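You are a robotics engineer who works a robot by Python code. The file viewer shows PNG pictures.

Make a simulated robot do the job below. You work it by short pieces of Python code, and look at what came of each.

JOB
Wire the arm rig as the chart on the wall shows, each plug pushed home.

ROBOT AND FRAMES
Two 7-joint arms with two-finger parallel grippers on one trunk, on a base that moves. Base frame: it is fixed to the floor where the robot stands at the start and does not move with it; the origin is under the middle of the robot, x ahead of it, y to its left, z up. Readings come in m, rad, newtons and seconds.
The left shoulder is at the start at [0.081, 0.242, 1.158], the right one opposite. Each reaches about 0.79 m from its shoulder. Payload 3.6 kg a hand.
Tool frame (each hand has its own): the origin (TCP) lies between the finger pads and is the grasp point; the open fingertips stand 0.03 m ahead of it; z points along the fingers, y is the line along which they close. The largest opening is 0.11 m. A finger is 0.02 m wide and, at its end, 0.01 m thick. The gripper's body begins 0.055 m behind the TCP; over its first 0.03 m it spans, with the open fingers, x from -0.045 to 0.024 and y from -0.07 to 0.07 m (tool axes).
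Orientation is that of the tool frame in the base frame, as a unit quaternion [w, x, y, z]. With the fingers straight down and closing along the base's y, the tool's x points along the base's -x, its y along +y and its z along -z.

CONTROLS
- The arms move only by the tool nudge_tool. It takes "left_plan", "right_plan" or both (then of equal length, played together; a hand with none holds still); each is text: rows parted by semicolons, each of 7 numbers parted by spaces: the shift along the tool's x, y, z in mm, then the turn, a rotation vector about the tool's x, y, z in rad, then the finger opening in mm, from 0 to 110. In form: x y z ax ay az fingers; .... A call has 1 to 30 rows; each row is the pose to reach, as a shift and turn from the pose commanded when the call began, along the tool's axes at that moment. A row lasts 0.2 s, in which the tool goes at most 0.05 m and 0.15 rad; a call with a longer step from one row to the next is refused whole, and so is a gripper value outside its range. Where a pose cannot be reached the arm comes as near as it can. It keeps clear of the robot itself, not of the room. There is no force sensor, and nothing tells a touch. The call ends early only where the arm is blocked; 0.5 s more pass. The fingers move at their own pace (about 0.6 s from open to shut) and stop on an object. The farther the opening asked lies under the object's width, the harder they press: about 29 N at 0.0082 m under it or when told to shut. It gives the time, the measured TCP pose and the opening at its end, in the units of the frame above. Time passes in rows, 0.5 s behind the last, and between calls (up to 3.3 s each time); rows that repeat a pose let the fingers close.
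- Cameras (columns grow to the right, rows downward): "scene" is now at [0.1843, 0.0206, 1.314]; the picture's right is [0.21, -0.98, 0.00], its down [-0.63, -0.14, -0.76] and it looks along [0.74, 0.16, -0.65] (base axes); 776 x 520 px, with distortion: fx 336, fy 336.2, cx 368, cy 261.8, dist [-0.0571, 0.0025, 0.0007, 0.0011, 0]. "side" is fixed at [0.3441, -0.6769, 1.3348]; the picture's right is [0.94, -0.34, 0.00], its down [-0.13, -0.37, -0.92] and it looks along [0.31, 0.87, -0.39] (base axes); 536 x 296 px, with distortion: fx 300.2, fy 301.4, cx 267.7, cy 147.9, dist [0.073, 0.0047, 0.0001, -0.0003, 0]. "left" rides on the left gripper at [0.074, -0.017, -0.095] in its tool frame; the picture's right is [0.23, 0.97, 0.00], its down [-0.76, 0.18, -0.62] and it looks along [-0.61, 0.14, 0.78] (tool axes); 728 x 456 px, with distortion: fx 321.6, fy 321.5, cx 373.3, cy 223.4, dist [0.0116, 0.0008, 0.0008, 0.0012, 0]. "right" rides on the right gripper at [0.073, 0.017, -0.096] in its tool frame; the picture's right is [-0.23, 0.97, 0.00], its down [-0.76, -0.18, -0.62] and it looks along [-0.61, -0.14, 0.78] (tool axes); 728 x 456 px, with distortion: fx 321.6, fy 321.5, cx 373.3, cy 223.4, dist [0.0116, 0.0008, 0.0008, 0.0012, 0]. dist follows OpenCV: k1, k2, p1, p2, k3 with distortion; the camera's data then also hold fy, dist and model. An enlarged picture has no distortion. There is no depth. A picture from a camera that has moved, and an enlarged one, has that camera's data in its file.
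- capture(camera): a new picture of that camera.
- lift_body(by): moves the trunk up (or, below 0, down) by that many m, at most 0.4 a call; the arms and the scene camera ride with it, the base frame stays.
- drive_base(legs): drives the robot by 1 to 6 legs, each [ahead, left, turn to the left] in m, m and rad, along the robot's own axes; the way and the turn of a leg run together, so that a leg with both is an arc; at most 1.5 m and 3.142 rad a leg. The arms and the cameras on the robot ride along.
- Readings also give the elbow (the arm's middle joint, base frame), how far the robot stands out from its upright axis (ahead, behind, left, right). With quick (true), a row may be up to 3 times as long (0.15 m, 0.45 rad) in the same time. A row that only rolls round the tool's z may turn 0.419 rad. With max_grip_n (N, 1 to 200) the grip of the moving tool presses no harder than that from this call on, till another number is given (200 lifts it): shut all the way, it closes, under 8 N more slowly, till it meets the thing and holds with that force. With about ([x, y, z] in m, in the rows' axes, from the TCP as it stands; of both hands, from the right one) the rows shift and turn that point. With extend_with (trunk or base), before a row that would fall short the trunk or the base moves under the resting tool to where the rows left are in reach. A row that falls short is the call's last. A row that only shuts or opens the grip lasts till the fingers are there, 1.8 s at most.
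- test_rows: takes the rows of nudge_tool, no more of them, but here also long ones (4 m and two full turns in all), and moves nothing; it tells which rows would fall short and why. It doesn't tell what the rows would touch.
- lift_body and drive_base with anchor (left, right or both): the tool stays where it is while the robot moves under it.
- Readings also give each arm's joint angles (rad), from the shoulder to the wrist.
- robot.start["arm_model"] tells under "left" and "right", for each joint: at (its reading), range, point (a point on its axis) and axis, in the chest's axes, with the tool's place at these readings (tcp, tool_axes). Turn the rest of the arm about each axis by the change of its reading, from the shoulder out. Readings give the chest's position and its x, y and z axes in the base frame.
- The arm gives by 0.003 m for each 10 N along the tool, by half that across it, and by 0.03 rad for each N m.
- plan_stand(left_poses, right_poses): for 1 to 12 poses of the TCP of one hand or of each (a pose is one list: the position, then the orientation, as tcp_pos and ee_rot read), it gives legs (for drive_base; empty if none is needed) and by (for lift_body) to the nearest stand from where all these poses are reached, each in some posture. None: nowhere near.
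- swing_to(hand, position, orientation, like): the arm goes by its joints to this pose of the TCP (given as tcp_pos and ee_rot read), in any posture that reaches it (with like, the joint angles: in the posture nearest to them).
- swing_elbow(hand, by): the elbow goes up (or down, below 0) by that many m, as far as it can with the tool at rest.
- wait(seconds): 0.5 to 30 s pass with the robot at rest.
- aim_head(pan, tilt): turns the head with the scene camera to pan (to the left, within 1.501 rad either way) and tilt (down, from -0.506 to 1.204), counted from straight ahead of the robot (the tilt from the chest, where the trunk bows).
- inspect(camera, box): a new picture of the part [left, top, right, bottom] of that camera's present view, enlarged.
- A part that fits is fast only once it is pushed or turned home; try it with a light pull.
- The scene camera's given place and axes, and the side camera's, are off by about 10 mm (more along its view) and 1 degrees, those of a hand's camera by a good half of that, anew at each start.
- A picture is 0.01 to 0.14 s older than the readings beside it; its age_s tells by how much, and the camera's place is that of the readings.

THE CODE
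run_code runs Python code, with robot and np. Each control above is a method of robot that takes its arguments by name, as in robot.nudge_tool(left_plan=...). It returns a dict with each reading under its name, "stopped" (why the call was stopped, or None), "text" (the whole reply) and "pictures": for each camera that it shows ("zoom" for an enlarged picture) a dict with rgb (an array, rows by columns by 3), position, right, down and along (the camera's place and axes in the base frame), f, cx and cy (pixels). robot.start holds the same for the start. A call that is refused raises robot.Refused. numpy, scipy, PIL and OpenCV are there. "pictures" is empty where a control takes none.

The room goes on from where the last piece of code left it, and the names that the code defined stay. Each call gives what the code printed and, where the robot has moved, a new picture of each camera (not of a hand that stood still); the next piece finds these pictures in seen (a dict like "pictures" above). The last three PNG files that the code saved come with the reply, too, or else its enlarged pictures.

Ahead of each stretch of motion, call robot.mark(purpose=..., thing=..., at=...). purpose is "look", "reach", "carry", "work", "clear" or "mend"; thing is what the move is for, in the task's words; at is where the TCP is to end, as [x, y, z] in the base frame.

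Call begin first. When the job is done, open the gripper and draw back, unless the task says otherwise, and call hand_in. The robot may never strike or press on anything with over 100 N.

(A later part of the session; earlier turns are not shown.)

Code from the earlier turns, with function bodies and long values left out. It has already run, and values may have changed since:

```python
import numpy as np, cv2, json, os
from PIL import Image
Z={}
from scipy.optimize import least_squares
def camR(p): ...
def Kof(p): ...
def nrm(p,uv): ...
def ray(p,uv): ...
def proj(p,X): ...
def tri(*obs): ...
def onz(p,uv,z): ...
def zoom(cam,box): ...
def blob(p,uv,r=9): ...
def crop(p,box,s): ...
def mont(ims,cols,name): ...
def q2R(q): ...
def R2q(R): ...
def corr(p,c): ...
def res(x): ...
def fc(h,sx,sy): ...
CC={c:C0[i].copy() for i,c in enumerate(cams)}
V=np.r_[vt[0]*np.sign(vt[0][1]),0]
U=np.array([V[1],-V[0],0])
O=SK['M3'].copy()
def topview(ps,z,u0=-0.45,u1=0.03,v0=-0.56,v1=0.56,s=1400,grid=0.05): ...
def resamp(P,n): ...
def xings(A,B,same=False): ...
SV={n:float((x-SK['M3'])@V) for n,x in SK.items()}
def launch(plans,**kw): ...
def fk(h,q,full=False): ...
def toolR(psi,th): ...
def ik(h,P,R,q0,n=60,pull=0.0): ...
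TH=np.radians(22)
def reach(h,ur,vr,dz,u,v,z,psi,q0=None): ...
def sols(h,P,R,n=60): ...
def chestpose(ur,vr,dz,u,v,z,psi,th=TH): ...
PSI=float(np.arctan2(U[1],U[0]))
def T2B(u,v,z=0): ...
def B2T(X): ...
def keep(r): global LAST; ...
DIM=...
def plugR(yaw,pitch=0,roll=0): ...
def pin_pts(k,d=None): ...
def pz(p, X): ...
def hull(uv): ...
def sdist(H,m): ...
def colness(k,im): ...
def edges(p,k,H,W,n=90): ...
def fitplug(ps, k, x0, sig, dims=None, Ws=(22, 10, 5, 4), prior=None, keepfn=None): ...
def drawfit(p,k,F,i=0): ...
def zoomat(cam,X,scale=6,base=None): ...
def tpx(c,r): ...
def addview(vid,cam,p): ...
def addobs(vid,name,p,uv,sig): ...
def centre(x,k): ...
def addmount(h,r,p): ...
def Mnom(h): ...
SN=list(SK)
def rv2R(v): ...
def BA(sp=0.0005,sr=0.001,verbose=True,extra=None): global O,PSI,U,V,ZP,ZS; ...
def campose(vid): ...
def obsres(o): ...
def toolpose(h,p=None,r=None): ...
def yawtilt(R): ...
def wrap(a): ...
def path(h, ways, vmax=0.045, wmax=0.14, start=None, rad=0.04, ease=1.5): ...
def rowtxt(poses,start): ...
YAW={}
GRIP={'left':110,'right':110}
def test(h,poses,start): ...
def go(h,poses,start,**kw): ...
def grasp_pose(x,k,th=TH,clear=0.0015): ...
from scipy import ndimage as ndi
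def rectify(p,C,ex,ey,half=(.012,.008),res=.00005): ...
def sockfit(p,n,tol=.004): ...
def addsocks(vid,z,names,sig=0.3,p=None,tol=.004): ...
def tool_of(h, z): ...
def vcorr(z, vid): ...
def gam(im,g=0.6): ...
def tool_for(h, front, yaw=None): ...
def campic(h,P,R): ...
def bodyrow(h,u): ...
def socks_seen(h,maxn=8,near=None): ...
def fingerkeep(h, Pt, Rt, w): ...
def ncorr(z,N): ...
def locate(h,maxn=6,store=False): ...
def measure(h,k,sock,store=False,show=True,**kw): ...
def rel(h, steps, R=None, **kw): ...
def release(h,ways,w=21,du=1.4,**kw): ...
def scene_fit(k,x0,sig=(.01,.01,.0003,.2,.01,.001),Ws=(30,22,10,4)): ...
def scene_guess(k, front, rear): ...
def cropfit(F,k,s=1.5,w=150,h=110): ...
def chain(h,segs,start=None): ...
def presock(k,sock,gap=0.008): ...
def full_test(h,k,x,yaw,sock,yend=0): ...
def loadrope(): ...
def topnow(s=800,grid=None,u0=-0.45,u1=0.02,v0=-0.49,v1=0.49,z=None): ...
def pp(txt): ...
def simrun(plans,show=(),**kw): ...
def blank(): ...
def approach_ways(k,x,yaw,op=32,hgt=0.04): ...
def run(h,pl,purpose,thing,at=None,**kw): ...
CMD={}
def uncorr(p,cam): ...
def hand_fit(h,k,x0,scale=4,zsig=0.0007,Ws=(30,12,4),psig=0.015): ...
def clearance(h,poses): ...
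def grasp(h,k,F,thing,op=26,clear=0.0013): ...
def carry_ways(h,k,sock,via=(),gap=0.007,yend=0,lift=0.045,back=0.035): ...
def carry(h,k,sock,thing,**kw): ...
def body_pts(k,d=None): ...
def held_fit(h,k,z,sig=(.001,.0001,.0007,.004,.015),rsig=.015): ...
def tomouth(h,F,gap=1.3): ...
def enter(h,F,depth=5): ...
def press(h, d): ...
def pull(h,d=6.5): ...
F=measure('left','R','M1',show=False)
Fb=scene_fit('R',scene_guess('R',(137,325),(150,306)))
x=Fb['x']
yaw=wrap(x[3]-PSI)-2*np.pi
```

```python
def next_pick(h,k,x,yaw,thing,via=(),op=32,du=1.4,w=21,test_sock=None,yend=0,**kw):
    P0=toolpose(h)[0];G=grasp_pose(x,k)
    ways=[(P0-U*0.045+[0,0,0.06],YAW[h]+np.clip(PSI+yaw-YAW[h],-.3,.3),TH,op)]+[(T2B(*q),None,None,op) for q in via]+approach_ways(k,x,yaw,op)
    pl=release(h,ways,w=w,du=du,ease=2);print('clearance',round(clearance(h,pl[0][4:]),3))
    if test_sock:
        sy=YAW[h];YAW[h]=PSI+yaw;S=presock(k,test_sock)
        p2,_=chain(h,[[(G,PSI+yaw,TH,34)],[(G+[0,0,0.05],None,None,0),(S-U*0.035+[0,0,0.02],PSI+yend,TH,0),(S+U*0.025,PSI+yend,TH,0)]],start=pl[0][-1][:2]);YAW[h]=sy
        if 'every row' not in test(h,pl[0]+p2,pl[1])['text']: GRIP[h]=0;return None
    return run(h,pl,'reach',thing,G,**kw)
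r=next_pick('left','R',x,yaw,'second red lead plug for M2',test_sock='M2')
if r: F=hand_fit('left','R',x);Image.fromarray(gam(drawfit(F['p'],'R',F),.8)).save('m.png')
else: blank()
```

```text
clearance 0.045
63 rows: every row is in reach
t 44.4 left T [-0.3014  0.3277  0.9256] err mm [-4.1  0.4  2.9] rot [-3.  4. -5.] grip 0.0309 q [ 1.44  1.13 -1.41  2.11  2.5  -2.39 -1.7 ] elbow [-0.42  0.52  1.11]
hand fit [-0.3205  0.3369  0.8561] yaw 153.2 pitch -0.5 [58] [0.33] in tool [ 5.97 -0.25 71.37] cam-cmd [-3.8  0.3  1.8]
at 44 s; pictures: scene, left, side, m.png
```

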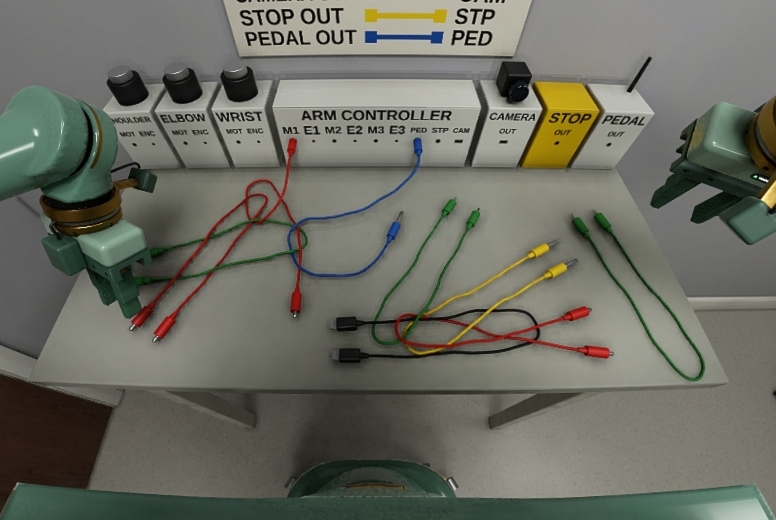

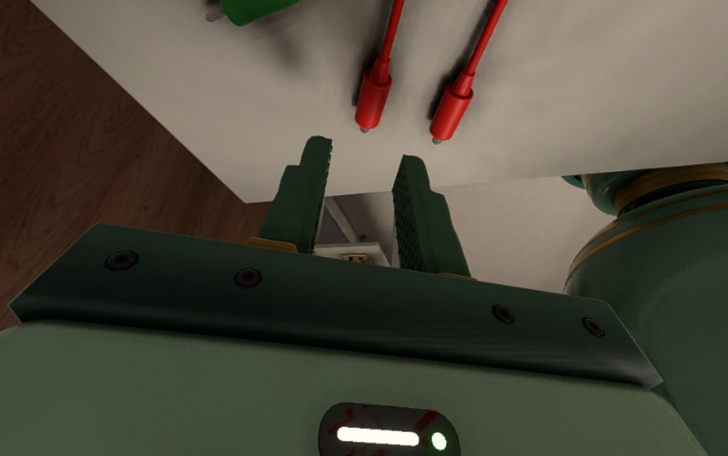

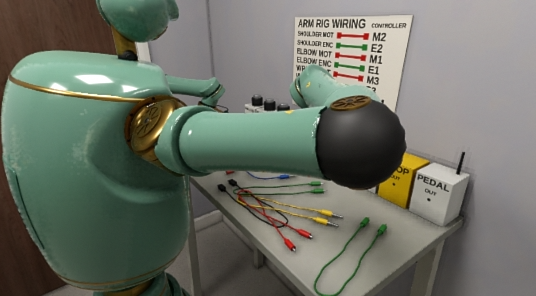

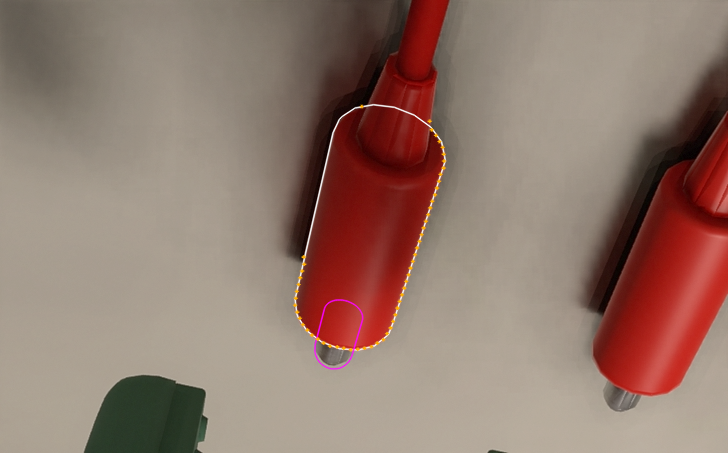

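```python
def setdims(h):
    for k in 'BYRG': DIM[k].update(r={'left':.00693,'right':.00699}[h],L={'left':.0281,'right':.0283}[h])
setdims('left')
def pick_to_mouth(h,k,F,sock,name,**kw):
    grasp(h,k,F,name+' for '+sock,op=kw.pop('op',26))
    w=LAST[h+'_grip_width']
    if not((0.0118<w<0.0140) if k!='K' else (0.013<w<0.0175)): print('odd grip',w);return None
    if not carry(h,k,sock,name+' to '+sock,**kw) or LAST['stopped']: return None
    F=measure(h,k,sock,store=True);e=F['e']*1000
    if abs(e[1])>4 or abs(e[2])>4 or not -12<e[0]<-3 or F['n'][0]<25 or abs(F['x'][4])>0.06: return F
    robot.mark(purpose='work',thing=name+' into '+sock,at=(toolpose(h)[0]+U*(DIM[k]['Lp']-F['e'][0])).tolist())
    tomouth(h,F);return measure(h,k,sock)
F=pick_to_mouth('left','R',F,'M2','second red lead plug')
```

```text
t 46.0 left T [-0.2977  0.3272  0.8817] err mm [ 0.9  1.4 -0.3] rot [-3.  2. -0.] grip 0.0127 q [ 1.3   1.1  -1.37  2.06  2.33 -2.3  -1.8 ] elbow [-0.42  0.51  1.09]
expected [-12.57  -0.    32.97] held [-13.12  -0.08  32.54] pitch 0.31 [44] [0.47]
clearance 0.027
t 53.2 left T [-0.0409  0.0704  0.9339] err mm [ 0.3 -1.6 -1.5] rot [ 7. -2. -1.] grip 0.0127 q [ 1.7   0.3  -1.65  1.39  1.65 -1.56  1.61] elbow [-0.27  0.31  1.14]
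['M2', 'E2', 'M3', 'E3', 'WE', 'WM'] rms 0.42 N [-0.8  0.8  1.1  0.5 -0.1 -0.9] | in hand [-13.13  -0.05  33.33] [48] [0.5] | pitch -0.46 yaw -0.30 roll 5.88 tip mm [-6.46 -0.45 -0.28] face mm [-15.96  -0.4   -0.2 ]
t 54.1 stopped None moved mm [4.4 1.6 2.8] grip 0.0127
['E2', 'M3', 'E3', 'WE', 'WM', 'EE'] rms 0.31 N [ 0.2  0.2  0.8  0.1 -0.3  0.5] | in hand [-13.13  -0.04  33.26] [48] [0.57] | pitch -0.38 yaw 0.12 roll 6.03 tip mm [-1.21  0.03 -0.44] face mm [-10.71   0.01  -0.38]
at 54 s; pictures: scene, left, side, fit.png
```

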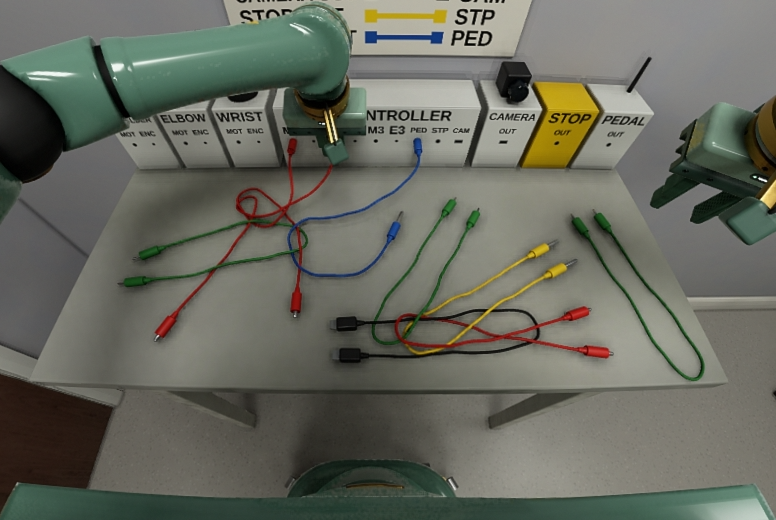

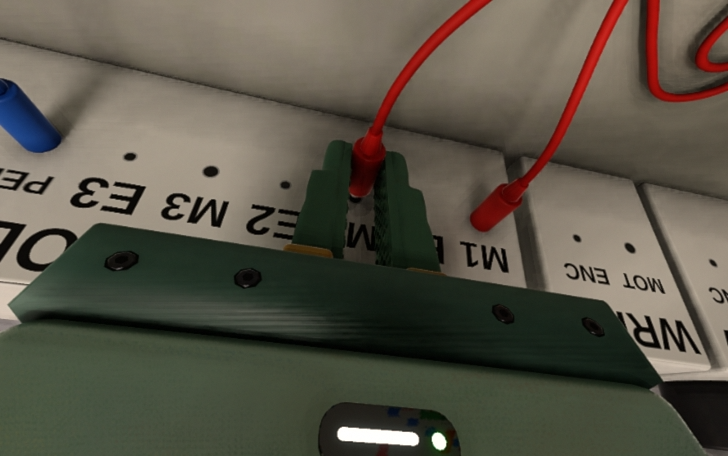

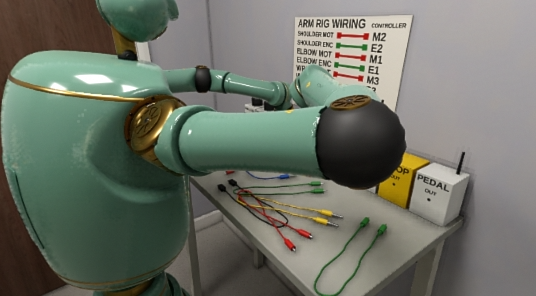

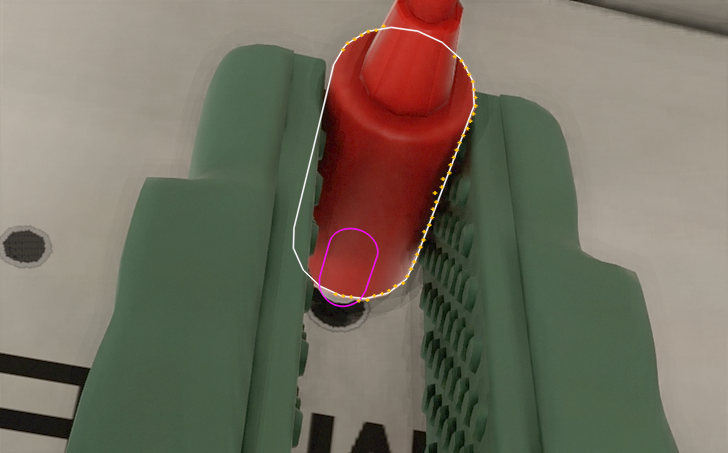

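```python
def seat(h,k,sock,F,name,over=6.0,back=6.8,depth=5):
    if max(abs(F['e'][1]),abs(F['e'][2]))>0.0016 or not -0.003<F['e'][0]<0.0003: print('not lined up');return F
    enter(h,F,depth);F=measure(h,k,sock)
    if F['e'][0]<(depth-2.6)/1000: print('not entered');return F
    d=DIM[k]['Lp']*1000-depth+over;n=max(2,int(np.ceil(d/5.5)))
    rel(h,[(d*(i+1)/n,0,0,0) for i in range(n)]+[(d,0,0,0),(d-back*0.55,0,0,0),(d-back,0,0,0)])
    return measure(h,k,sock)
F=seat('left','R','M2',F,'second red lead plug')
```

```text
t 54.9 stopped None moved mm [ 5.6 -0.1 -0.9] grip 0.0127
['E2', 'M3', 'E3', 'WE', 'WM'] rms 0.5 N [ 0.2 -0.8  0.1  0.2  0.   1.4] | in hand [-13.18  -0.06  32.85] [48] [0.56] | pitch -0.29 yaw 0.13 roll 1.92 tip mm [3.2  0.34 0.26] face mm [-6.3   0.32  0.31]
t 56.2 stopped None moved mm [ 8.1 -1.5  0.6] grip 0.0127
['E2', 'M3', 'E3', 'WE', 'WM'] rms 0.34 N [ 0.1 -0.9 -0.   0.1  0.1 -1.4] | in hand [-13.05  -0.02  33.17] [49] [0.62] | pitch -0.55 yaw 0.28 roll 6.53 tip mm [10.68  0.24 -0.4 ] face mm [ 1.18  0.19 -0.31]
at 56 s; pictures: scene, left, side, fit.png
```

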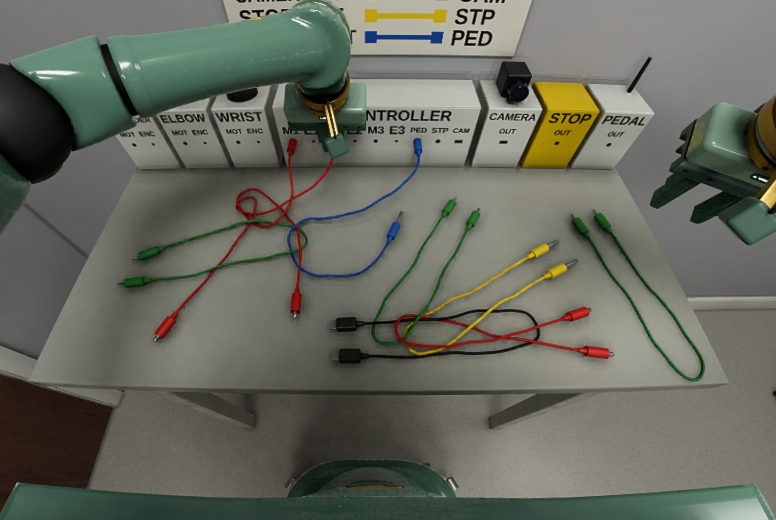

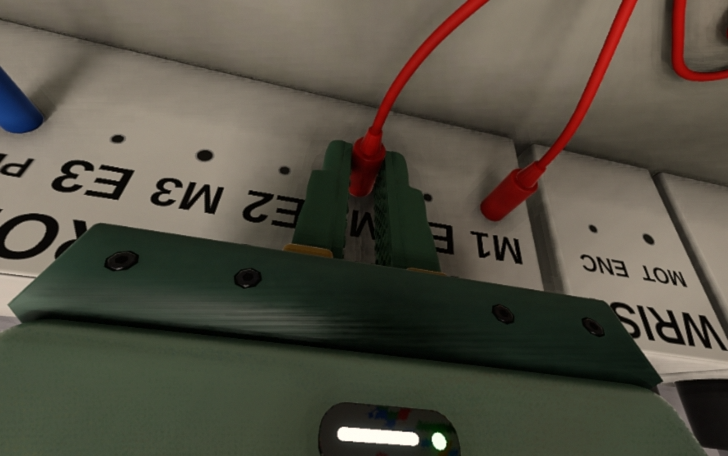

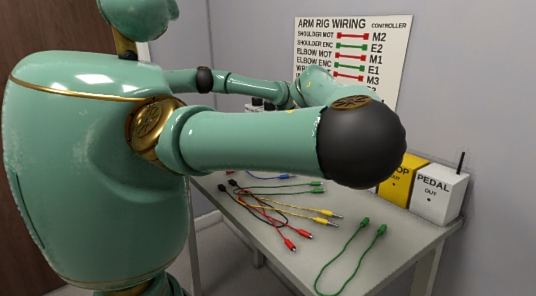

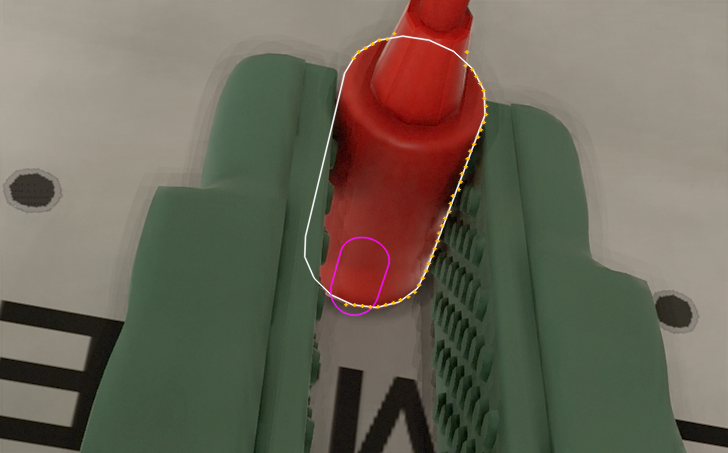

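```python
setdims('right')
Fg0=scene_fit('G',scene_guess('G',(139,256),(158,250)));Fg1=scene_fit('G',scene_guess('G',(123,284),(143,281)))
Fr1=scene_fit('R',scene_guess('R',(159,335),(172,317)));Fr2=scene_fit('R',scene_guess('R',(296,312),(296,292)))
setdims('left')
def dry(h,k,x,yaw,sock,yend=0):
    sy,sg=dict(YAW),dict(GRIP);P0=toolpose(h)[0];G=grasp_pose(x,k);S=presock(k,sock)
    pl=chain(h,[[(P0+[0,0,0.03],YAW[h],TH,21),(P0-U*0.045+[0,0,0.06],YAW[h],TH,32)]+approach_ways(k,x,yaw)+[(G,PSI+yaw,TH,32)],[(G+[0,0,0.05],None,None,0),(S-U*0.035+[0,0,0.02],PSI+yend,TH,0),(S+U*0.025,PSI+yend,TH,0)]]);return test(h,*pl)
y=wrap(Fg0['x'][3]-PSI)
dry('left','G',Fg0['x'],y,'E3');dry('left','G',Fg0['x'],y-2*np.pi,'E3')
mont([cropfit(f,k,1) for f,k in((Fg0,'G'),(Fg1,'G'),(Fr1,'R'),(Fr2,'R'))],4,'m.png')
```

```text
scene fit [-0.2049  0.3712  0.8566] yaw 116.6 pitch 0.0 [83] [0.55]
scene fit [-0.2529  0.376   0.8566] yaw 98.0 pitch -0.1 [84] [0.18]
scene fit [-0.3341  0.2965  0.8566] yaw 156.2 pitch -0.1 [82] [0.12]
scene fit [-0.2973  0.1127  0.8566] yaw -177.8 pitch 0.2 [77] [0.14]
37 rows: left hand would fall short: row 8, 9, 10, 11, 12 (row 8: joint 3, 7 at its end (1 is at the shoulder); short by 0.021 m and 0.14 rad; another posture of the arm reaches the last pose; with extend_with the robot looks for a place from which the rows are in reach)
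68 rows: every row is in reach
at 56 s; pictures: scene, side, m.png
```

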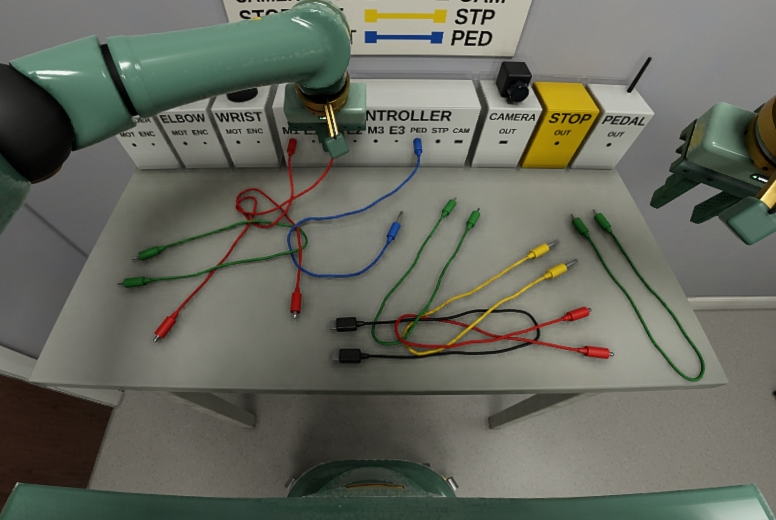

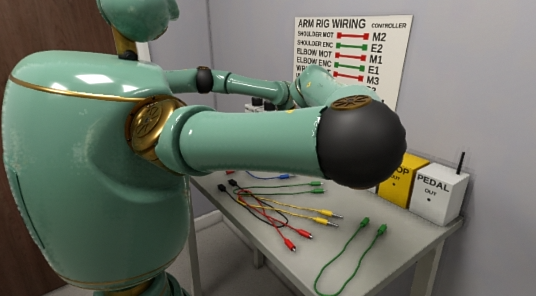

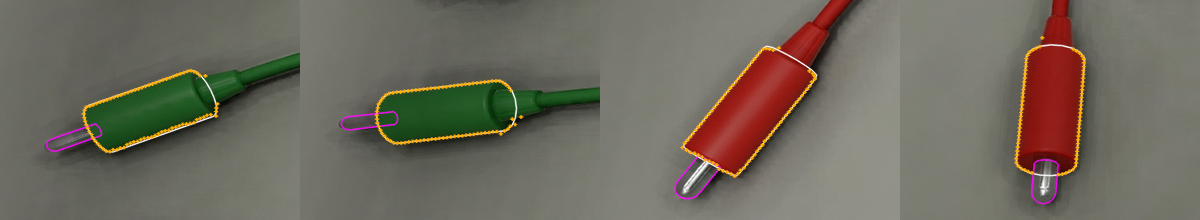

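```python
x=Fg0['x']
r=next_pick('left','G',x,wrap(x[3]-PSI)-2*np.pi,'green lead plug for E3',via=[(-0.2,0.2,1.0)])
if r: F=hand_fit('left','G',x);Image.fromarray(gam(drawfit(F['p'],'G',F),.8)).save('m.png')
else: blank()
```

```text
clearance 0.045
t 64.2 left T [-0.195   0.352   0.9197] err mm [-1.5  1.9 -3. ] rot [-6. -6. -5.] grip 0.031 q [ 1.57  0.96 -1.52  1.81  2.24 -2.37 -2.52] elbow [-0.38  0.49  1.12]
hand fit [-0.2066  0.3715  0.8581] yaw 117.5 pitch 0.5 [82] [0.37] in tool [ 3.16  0.06 67.23] cam-cmd [-3.3  1.3 -0.9]
at 64 s; pictures: scene, left, side, m.png
```

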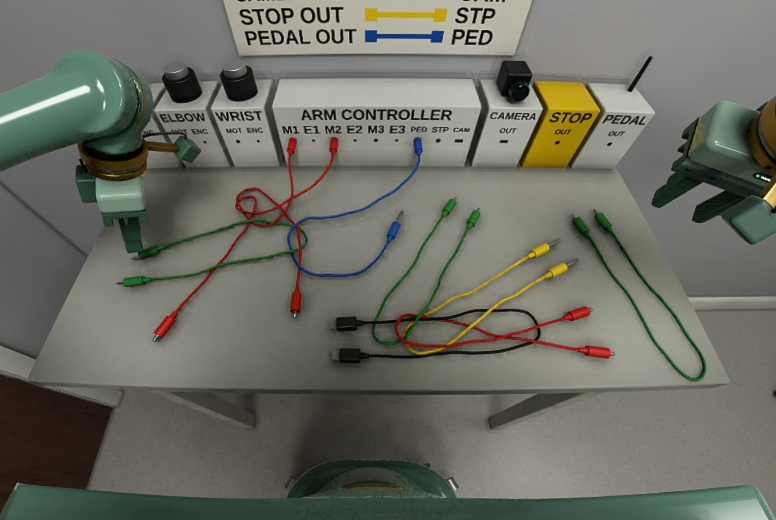

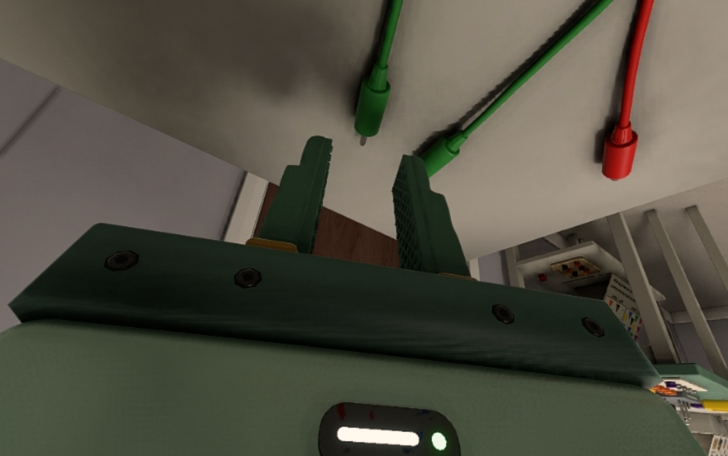

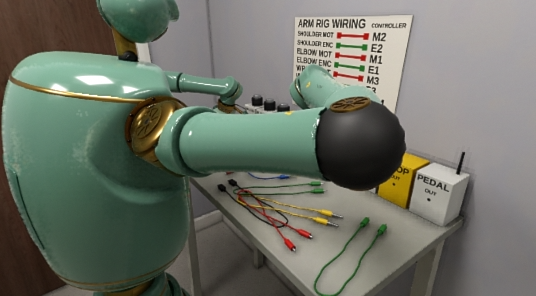

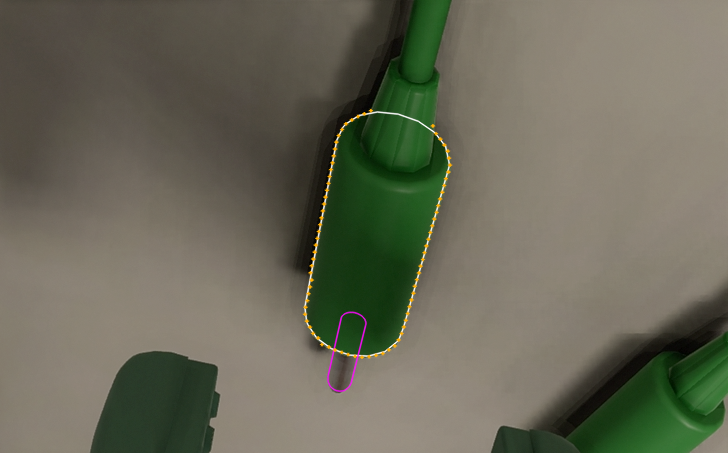

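```python
F=pick_to_mouth('left','G',F,'E3','green lead plug',via=[(-0.17,0.14,0.965)])
```

```text
t 65.8 left T [-0.1942  0.3487  0.8818] err mm [ 1.7 -1.  -2.2] rot [-0.  1.  5.] grip 0.0129 q [ 1.46  0.93 -1.5   1.76  2.12 -2.3  -2.56] elbow [-0.38  0.48  1.1 ]
expected [-12.57  -0.    32.97] held [-13.1   -0.1   32.98] pitch 1.22 [41] [0.65]
clearance 0.029
t 73.9 left T [-0.0457 -0.0356  0.9367] err mm [-1.8 -0.2  0.5] rot [ 3.  1. -2.] grip 0.0129 q [ 1.96 -0.11 -2.12  1.09  2.02 -1.21  1.54] elbow [-0.27  0.19  1.21]
['STP', 'E2', 'CAM', 'E1', 'WE'] rms 0.26 N [-0.1  0.6 -0.2  0.2  0.1  0.3] | in hand [-13.08  -0.04  33.75] [44] [0.71] | pitch -0.71 yaw -0.24 roll 2.40 tip mm [-7.65  0.85 -0.65] face mm [-20.65   0.9   -0.49]
t 74.9 stopped None moved mm [ 6.4 -0.1  0.9] grip 0.0129
['STP', 'E2', 'CAM', 'E1'] rms 0.27 N [-0.3  0.2  0.1  1.   0.3 -0.1] | in hand [-13.09  -0.05  33.77] [42] [0.55] | pitch -0.61 yaw -0.24 roll 3.34 tip mm [-1.19 -0.01  0.27] face mm [-14.19   0.04   0.41]
at 75 s; pictures: scene, left, side, fit.png
```

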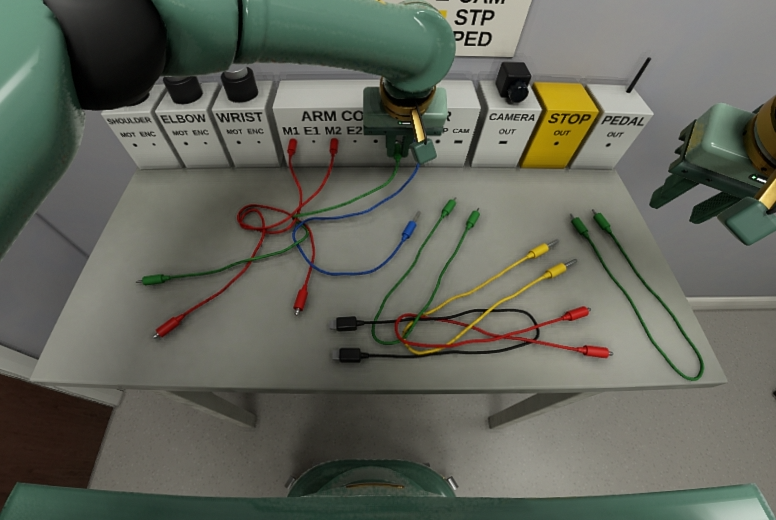

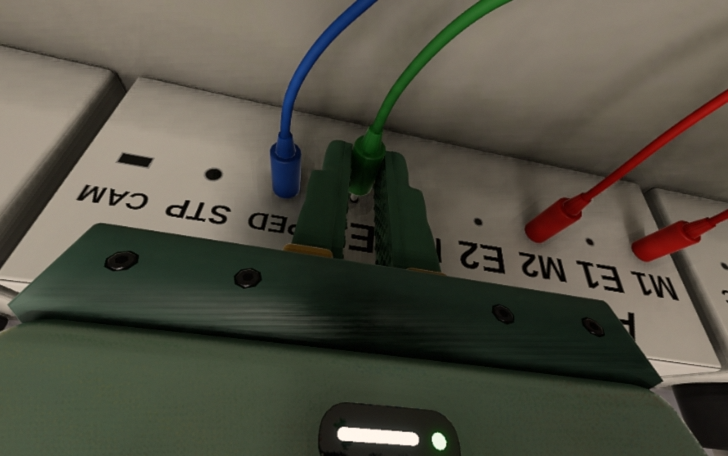

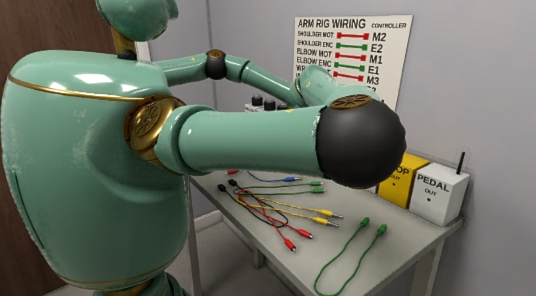

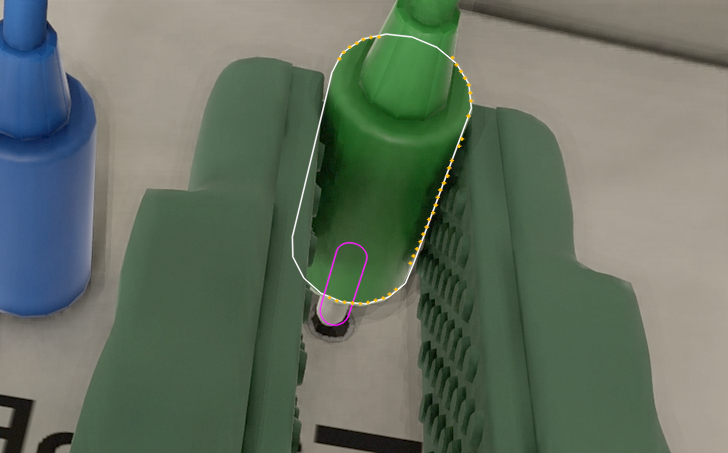

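```python
F=seat('left','G','E3',F,'green lead plug')
```

```text
t 75.9 stopped None moved mm [ 5.2 -0.8 -1. ] grip 0.0129
['STP', 'E2', 'CAM', 'E1'] rms 0.38 N [-0.6  0.3 -0.1  0.4  0.2  1. ] | in hand [-13.11  -0.03  33.74] [41] [0.54] | pitch -0.91 yaw -0.10 roll 8.58 tip mm [ 3.11  0.41 -0.08] face mm [-9.89  0.43  0.12]
t 77.3 stopped None moved mm [10.2  0.1  0.9] grip 0.0129
['M3', 'STP', 'E2', 'CAM', 'E1'] rms 0.86 N [ 0.7 -0.6 -1.1  2.3  0.9  0.6] | in hand [-13.17  -0.08  33.86] [42] [0.55] | pitch -0.55 yaw -0.22 roll 2.02 tip mm [14.18  0.1  -0.38] face mm [ 1.18  0.15 -0.25]
at 77 s; pictures: scene, left, side, fit.png
```

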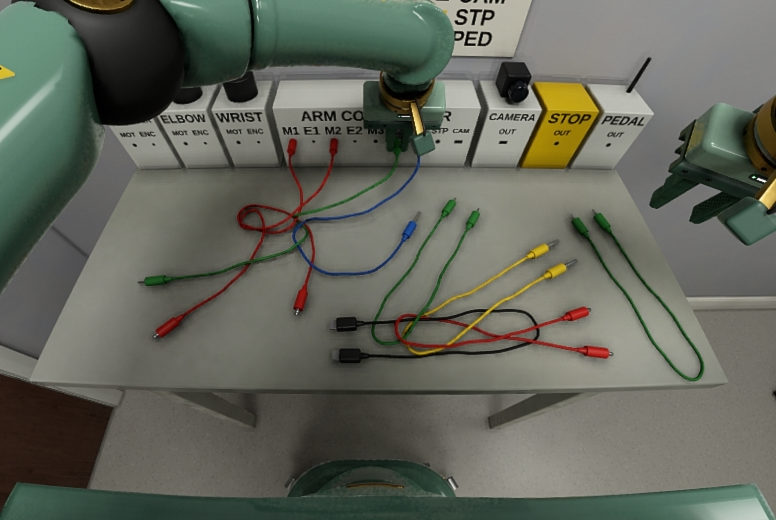

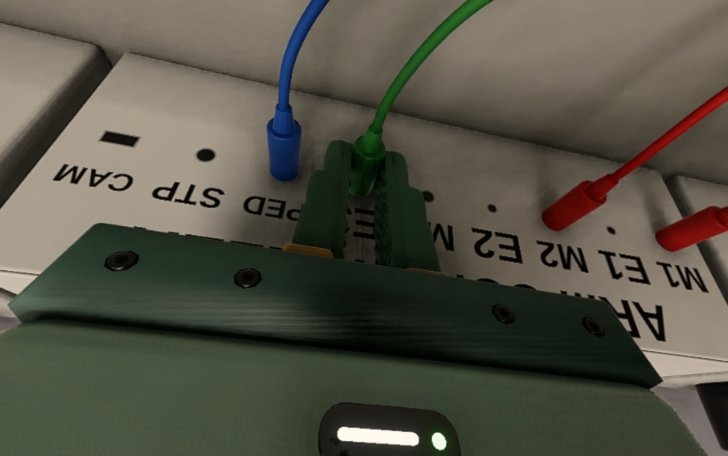

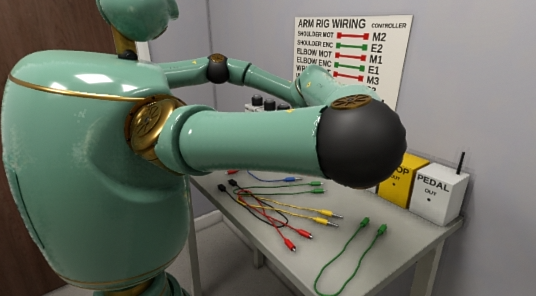

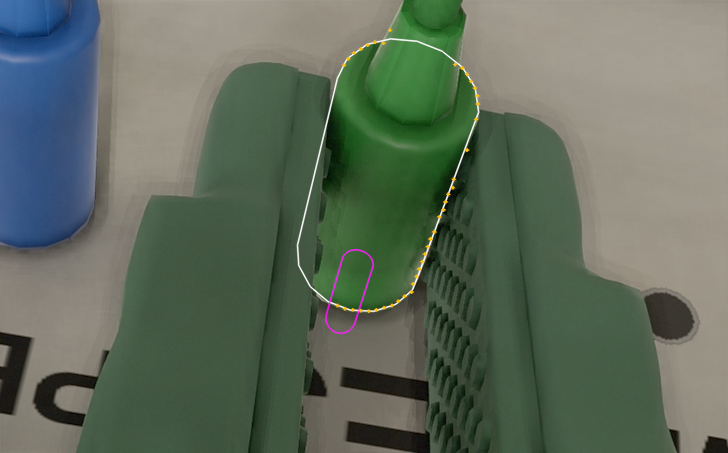

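```python
def face_blobs(p,v0,v1,res=.00012,z0=-.008,z1=.052,excl=None):
    C=T2B(0,(v0+v1)/2,ZS+(z0+z1)/2);im,A,B,ok=rectify(p,C,-V,np.array([0,0,-1.]),half=(abs(v1-v0)/2,(z1-z0)/2),res=res)
    g=im.max(2).astype('f4');sm=cv2.resize(g,None,fx=.25,fy=.25,interpolation=cv2.INTER_AREA);kk=int(.009/res/4)|1
    bg=cv2.resize(cv2.GaussianBlur(cv2.morphologyEx(sm,cv2.MORPH_CLOSE,np.ones((kk,kk))),(0,0),2),g.shape[::-1]);ratio=g/(bg+1)
    lab,m=ndi.label((ratio<0.55)&ok);out=[];okk=ndi.binary_erosion(ok&(bg>55),iterations=5)
    for i,sl in enumerate(ndi.find_objects(lab)):
        sl=tuple(slice(max(s.start-6,0),s.stop+6) for s in sl);w=lab[sl]==i+1;ar=w.sum()*res*res
        if not 6e-6<ar<2.5e-4 or not okk[sl][w].all(): continue
        a,b=A[sl][w],B[sl][w];X=C-V*a.mean()-np.array([0,0,b.mean()])
        if excl is not None and excl(p,C-V*a[::7,None]-np.outer(b[::7],[0,0,1])): continue
        out.append((X,ar,a.std(),b.std()))
    return out
REF=[]
for k,(a,b) in(('n1',(0.465,0.175)),('n2',(0.168,-0.168)),('n3',(-0.175,-0.46))):
    REF+=[(B2T(X),ar,sa,sb) for X,ar,sa,sb in face_blobs(corr(vcorr(Z[k],'scene1'),CC['scene']),a,b)]
sref=np.array([r_[0] for r_ in REF if abs(r_[0][2]-ZS)<0.003]);print(len(REF),len(sref),[(round((min(sref[:,1],key=lambda v:abs(v-SV[n]))-SV[n])*1000,2)) for n in SN],(sref[:,2]-ZS).mean()*1000)
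REF=[(t[1],t[2]-ZS,ar,sa,sb) for t,ar,sa,sb in REF]
def locate(h,maxn=6,store=False):
    base=robot.capture(camera=h)['pictures'][h];c=corr(base,CC[h]);Pt,Rt=tool_of(h,base);w=LAST[h+'_grip_width']
    Fs=[Pt+np.array([[x,sy*y,zz] for x in(-.012,.012) for y,zz in((0,.033),(w/2+.0115,.033),(w/2+.0115,.008),(w/2+.018,.006),(w/2+.018,-.05),(w/2-.002,-.05))])@Rt.T for sy in(-1,1)]
    def excl(p,X):
        uv=pz(p,X)
        if any((sdist(hull(pz(p,f)),uv)<2).any() for f in Fs): return True
        ub=proj(c,X);return (ub[:,1]>bodyrow(h,ub[:,0])-3).any()
    vc=B2T(Pt)[1];obs=[]
    for a,b in((vc+.17,vc+.075),(vc+.09,vc+.015),(vc-.015,vc-.09),(vc-.075,vc-.17)):
        z=zoomat(h,T2B(0,(a+b)/2,ZS+.01),3.2,base);p=corr(z,CC[h])
        for X,ar,sa,sb in face_blobs(p,a,b,excl=excl):
            t=B2T(X);cand=[r_ for r_ in REF if np.hypot(r_[0]-t[1],r_[1]-(t[2]-ZS))<0.0045 and abs(ar/r_[2]-1)<.2 and abs(sa/r_[3]-1)<.07 and abs(sb/r_[4]-1)<.08]
            if cand:
                r_=min(cand,key=lambda r_:np.hypot(r_[0]-t[1],r_[1]-(t[2]-ZS)));obs.append((T2B(0,r_[0],ZS+r_[1]),z,pz(p,X)[0],abs(r_[1])<.003))
    def f(N):
        r=np.concatenate([(pz(corr(ncorr(z,N),CC[h]),X)[0]-uv)/(0.5 if s else 0.8) for X,z,uv,s in obs]) if obs else np.zeros(0)
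        return np.r_[np.sign(r)*1.5*np.sqrt(np.log1p((r/1.5)**2)),N/np.r_[[.001]*3,[.001]*3]]
    s=least_squares(f,np.zeros(6),x_scale=1e-3);s=least_squares(f,s.x,x_scale=1e-3)
    return base,s.x,'%d sockets %d letters'%(sum(o[3] for o in obs),sum(not o[3] for o in obs)),float(np.sqrt(np.mean(s.fun[:-6]**2))) if obs else None
F=measure('left','G','E3',show=False)
setdims('right');Fg1=scene_fit('G',scene_guess('G',(144,281),(165,279)));setdims('left')
y=wrap(Fg1['x'][3]-PSI);dry('left','G',Fg1['x'],y,'WE');blank()
```

```text
66 18 [np.float64(-0.01), np.float64(-0.02), np.float64(0.01), np.float64(0.02), np.float64(0.07), np.float64(0.05), np.float64(-0.03), np.float64(-0.03), np.float64(0.0), np.float64(0.01), np.float64(0.05), np.float64(0.04), np.float64(0.05), np.float64(0.08), np.float64(0.04), np.float64(0.1), np.float64(0.15), np.float64(0.13)] 0.014491510266198855
4 sockets 15 letters rms 0.63 N [ 0.4 -0.3 -1.   1.8  0.4 -0.1] | in hand [-13.13  -0.07  33.81] [39] [0.46] | pitch -0.58 yaw -0.24 roll 1.07 tip mm [13.95  0.27 -0.21] face mm [ 0.95  0.33 -0.08]
scene fit [-0.2499  0.3446  0.8566] yaw 97.6 pitch -0.0 [84] [0.08]
32 rows: left hand would fall short: row 7, 8, 9, 10 (row 7: joint 3, 7 at its end (1 is at the shoulder); short by 0.049 m and 0.209 rad; another posture of the arm reaches the last pose; with extend_with the robot looks for a place from which the rows are in reach)
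at 77 s; pictures: scene, side
```

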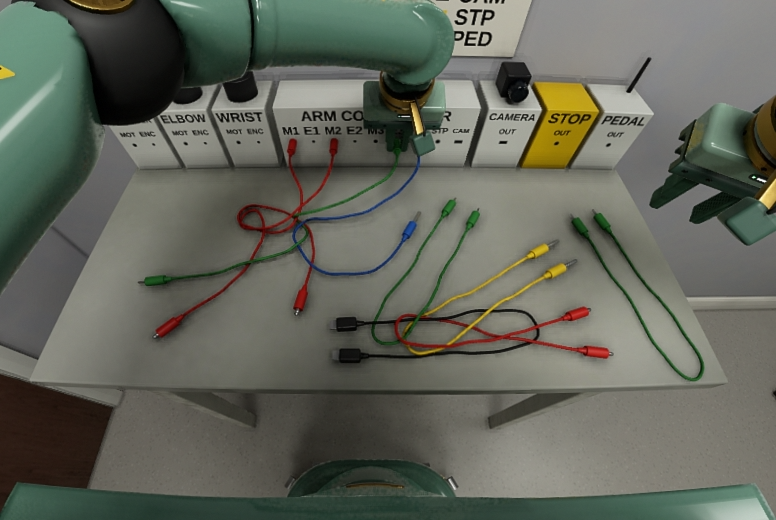

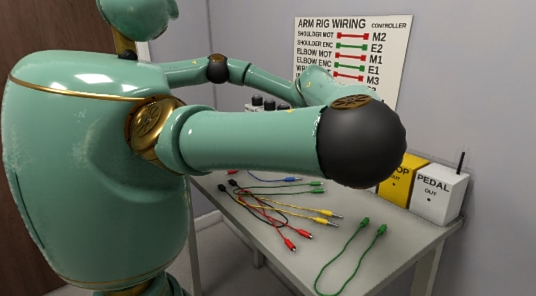

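```python
def chestT(r=None):
    r=r or LAST;u,s,vt=np.linalg.svd(np.array(r['chest axes']).T);return np.array(r['chest position']),u@vt
def fkw(h,q):
    c,A=chestT();P,R,ax,pt=fk(h,q,True);return c+A@P,A@R,c+pt@A.T
def ikw(h,P,R,q0,**kw):
    c,A=chestT();return ik(h,A.T@(P-c),A.T@R,q0,**kw)
def follow(h,poses,q):
    out=[]
    for P,R,*_ in poses: q,e=ikw(h,P,R,q,pull=0.05);out.append(np.r_[q,e])
    return np.array(out)
h='left';q0=np.array(LAST['left_joint angles']);x=Fg1['x'];G=grasp_pose(x,'G')
for S_ in(T2B(-0.15,0.05,1.02),T2B(-0.25,0.2,1.02)):
    sg=dict(GRIP);ps,_=path(h,[(S_,PSI,TH,32)]);qa=follow(h,ps,q0)[-1,:7]
    for hh in(0.09,):
        for seed in([1.9,0.9,-2.0,1.9,-2.2,1.8,-0.6],[2.2,0.8,-2.3,1.9,-1.8,1.5,-0.4]):
            qb,e=ikw(h,G+[0,0,hh],toolR(x[3],TH),seed);L=[fkw(h,qa+(qb-qa)*t) for t in np.linspace(0,1,11)]
            print(qa.round(2),qb.round(2),round(e,4),'clear',round(clearance(h,L),3));print(np.array([B2T(l[0]) for l in L]).T.round(2))
dry('left','G',x,y-2*np.pi,'WE');blank()
```

```text
[ 2.2   0.31 -1.97  1.86  1.93 -1.41  1.94] [ 2.18  0.94 -2.13  2.15 -2.25  2.01 -0.97] 0.0002 clear 0.126
[[-0.15 -0.11 -0.09 -0.11 -0.15 -0.2  -0.24 -0.27 -0.27 -0.26 -0.25]
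 [ 0.05  0.02 -0.01 -0.03 -0.03 -0.02  0.02  0.09  0.16  0.25  0.32]
 [ 1.02  1.05  1.08  1.11  1.12  1.1   1.06  1.02  0.98  0.97  0.97]]
[ 2.2   0.31 -1.97  1.86  1.93 -1.41  1.94] [ 2.45  0.79 -2.48  2.15 -1.96  1.66 -0.82] 0.0 clear 0.125
[[-0.15 -0.11 -0.09 -0.1  -0.13 -0.17 -0.21 -0.24 -0.26 -0.26 -0.25]
 [ 0.05  0.03  0.01 -0.01 -0.02 -0.01  0.03  0.09  0.16  0.24  0.32]
 [ 1.02  1.04  1.07  1.09  1.1   1.08  1.05  1.01  0.98  0.97  0.97]]
[ 2.31  0.89 -2.03  2.44  1.85 -1.52  1.99] [ 2.18  0.94 -2.13  2.15 -2.25  2.01 -0.97] 0.0002 clear 0.154
[[-0.25 -0.2  -0.18 -0.19 -0.22 -0.26 -0.29 -0.31 -0.3  -0.27 -0.25]
 [ 0.2   0.15  0.11  0.07  0.04  0.04  0.06  0.11  0.18  0.25  0.32]
 [ 1.02  1.05  1.08  1.12  1.13  1.12  1.08  1.03  0.99  0.97  0.97]]
[ 2.31  0.89 -2.03  2.44  1.85 -1.52  1.99] [ 2.45  0.79 -2.48  2.15 -1.96  1.66 -0.82] 0.0 clear 0.151
[[-0.25 -0.2  -0.18 -0.18 -0.2  -0.24 -0.27 -0.29 -0.29 -0.27 -0.25]
 [ 0.2   0.16  0.12  0.08  0.06  0.05  0.06  0.11  0.17  0.25  0.32]
 [ 1.02  1.04  1.07  1.1   1.11  1.1   1.06  1.02  0.98  0.96  0.97]]
73 rows: every row is in reach
at 77 s; pictures: scene, side
```

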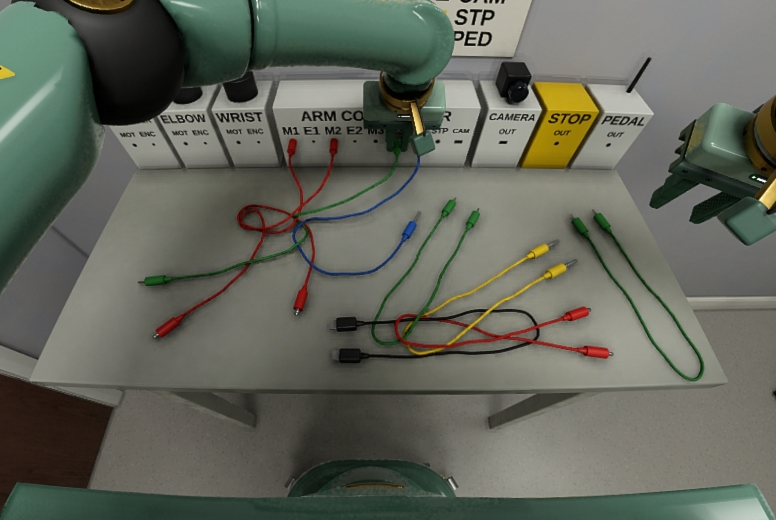

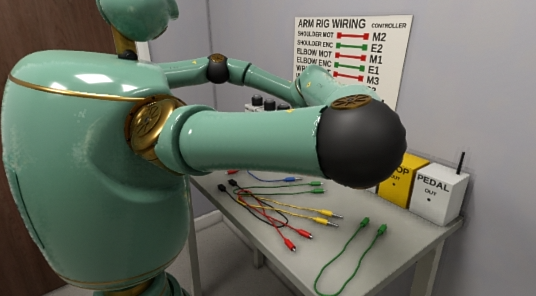

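```python
S_=T2B(-0.15,0.05,1.02)
pl=release('left',[(S_,PSI,TH,32)]);r=run('left',pl,'clear','green lead plug in E3')
robot.mark(purpose='reach',thing='green lead plug for WRIST ENC',at=G.tolist())
Pp=G+[0,0,0.065];qb,e=ikw('left',Pp,toolR(x[3],TH),[2.1,0.95,-2.1,2.1,-2.25,2.0,-0.97])
r=keep(robot.swing_to(hand='left',position=Pp.tolist(),orientation=R2q(toolR(x[3],TH)),like=qb.tolist()))
YAW['left']=PSI+y;CMD['left']=(Pp,toolR(x[3],TH));print(r['t'],r['stopped'],B2T(r['left_tcp_pos']),r['left_joint angles'],r['left_grip_width'])
F=hand_fit('left','G',x);Image.fromarray(gam(drawfit(F['p'],'G',F),.8)).save('m.png')
S=presock('G','WE');pl=chain('left',[[(G,PSI+y,TH,32)],[(G+[0,0,0.05],None,None,0),(S-U*0.035+[0,0,0.02],PSI,TH,0),(S+U*0.025,PSI,TH,0)]]);test('left',*pl);
```

```text
t 79.2 left T [-0.1506  0.0509  1.0204] err mm [-0.8  0.7  0.4] rot [-2. -5.  2.] grip 0.0316 q [ 2.37  0.23 -2.17  1.87  1.98 -1.16  1.87] elbow [-0.32  0.29  1.33]
84.4 None [-0.2457  0.3202  0.9493] [2.105, 0.948, -2.115, 2.145, -2.295, 1.981, -0.939] 0.0316
hand fit [-0.2505  0.3457  0.8571] yaw 97.9 pitch 0.3 [83] [0.14] in tool [11.28  0.99 93.27] cam-cmd [0.1 0.7 0.1]
18 rows: every row is in reach
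at 84 s; pictures: scene, left, side, m.png
```

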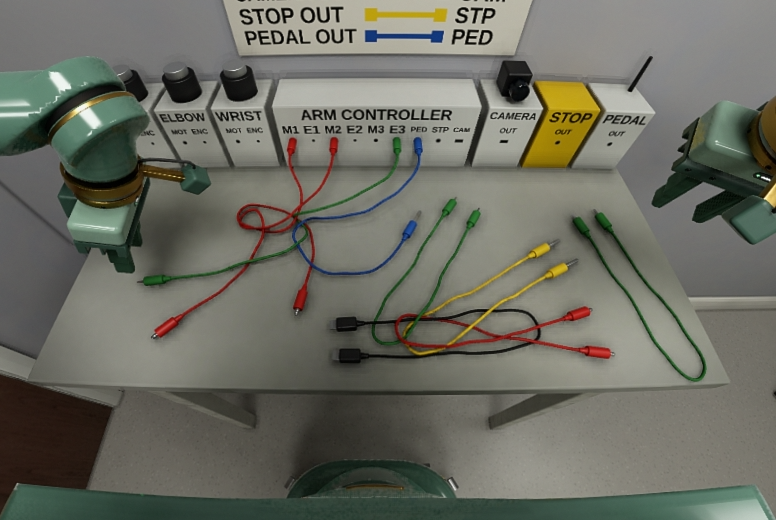

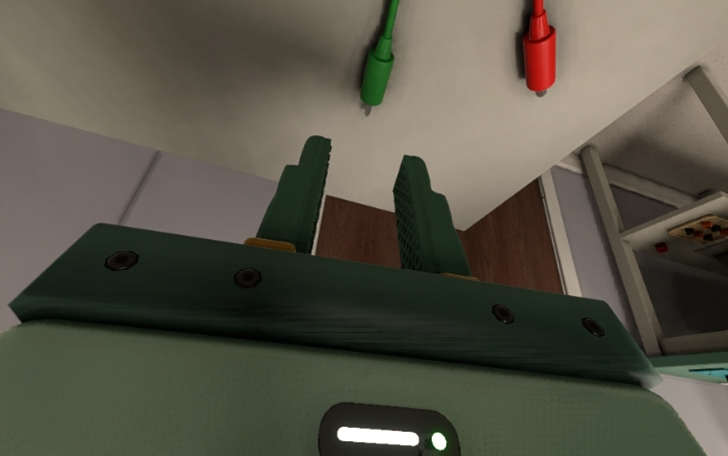

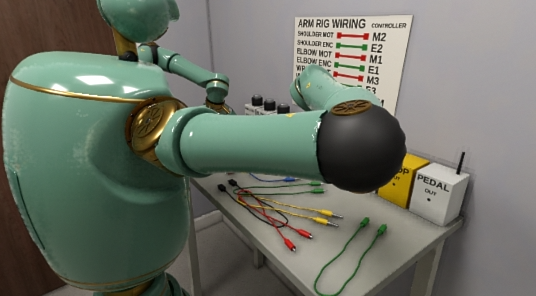

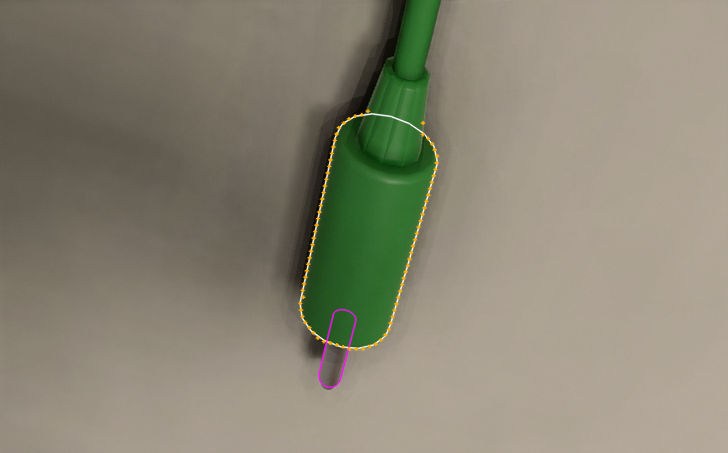

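```python
p=corr(vcorr(Z['n1'],'scene1'),CC['scene'])
o,d=ray(p,(566,130));t=((O-o)@U)/(d@U);ztop=(o+d*t)[2];print('box top',ztop,'knob front',B2T(onz(p,(568,107),ztop)))
print('lens',B2T(tri((corr(Z['k2'],CC['scene']),(409,187)),(corr(Z['s2'],CC['side']),(187,43)),(corr(Z['n3'],CC['scene']),(220,686-519)))[0]))
F=pick_to_mouth('left','G',F,'WE','green lead plug')
```

```text
box top 0.9744672207180359 knob front [0.0177 0.2168 0.9745]
lens [ 0.0075 -0.2219  0.9959]
t 86.3 left T [-0.2487  0.3218  0.8825] err mm [-1.3 -0.6 -0.5] rot [-5.  1. -5.] grip 0.0127 q [ 1.93  0.93 -2.13  2.1  -2.37  1.85 -0.83] elbow [-0.37  0.48  1.18]
expected [-12.57  -0.    32.97] held [-12.15  -0.13  32.67] pitch 1.10 [44] [0.89]
clearance 0.028
t 90.0 left T [-0.0402  0.2065  0.9371] err mm [2.1 2.2 0.8] rot [ 2. -0.  3.] grip 0.0127 q [ 1.96  0.59 -2.03  1.54 -2.03  1.22 -2.46] elbow [-0.31  0.4   1.2 ]
3 sockets 13 letters rms 0.58 N [-0.6 -0.5 -0.5  0.3  0.  -0. ] | in hand [-12.27  -0.08  33.18] [41] [0.45] | pitch 0.26 yaw 0.28 roll 13.50 tip mm [-4.71  0.94  0.4 ] face mm [-17.71   0.87   0.34]
t 90.9 stopped None moved mm [ 2.5 -1.9 -0.6] grip 0.0127
3 sockets 12 letters rms 0.67 N [-1.2 -0.1 -0.3 -0.7 -0.4  0.6] | in hand [-12.27  -0.09  33.19] [40] [0.41] | pitch 0.17 yaw 0.31 roll 14.54 tip mm [-2.08 -0.53  0.19] face mm [-15.08  -0.6    0.15]
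at 91 s; pictures: scene, left, side, fit.png
```

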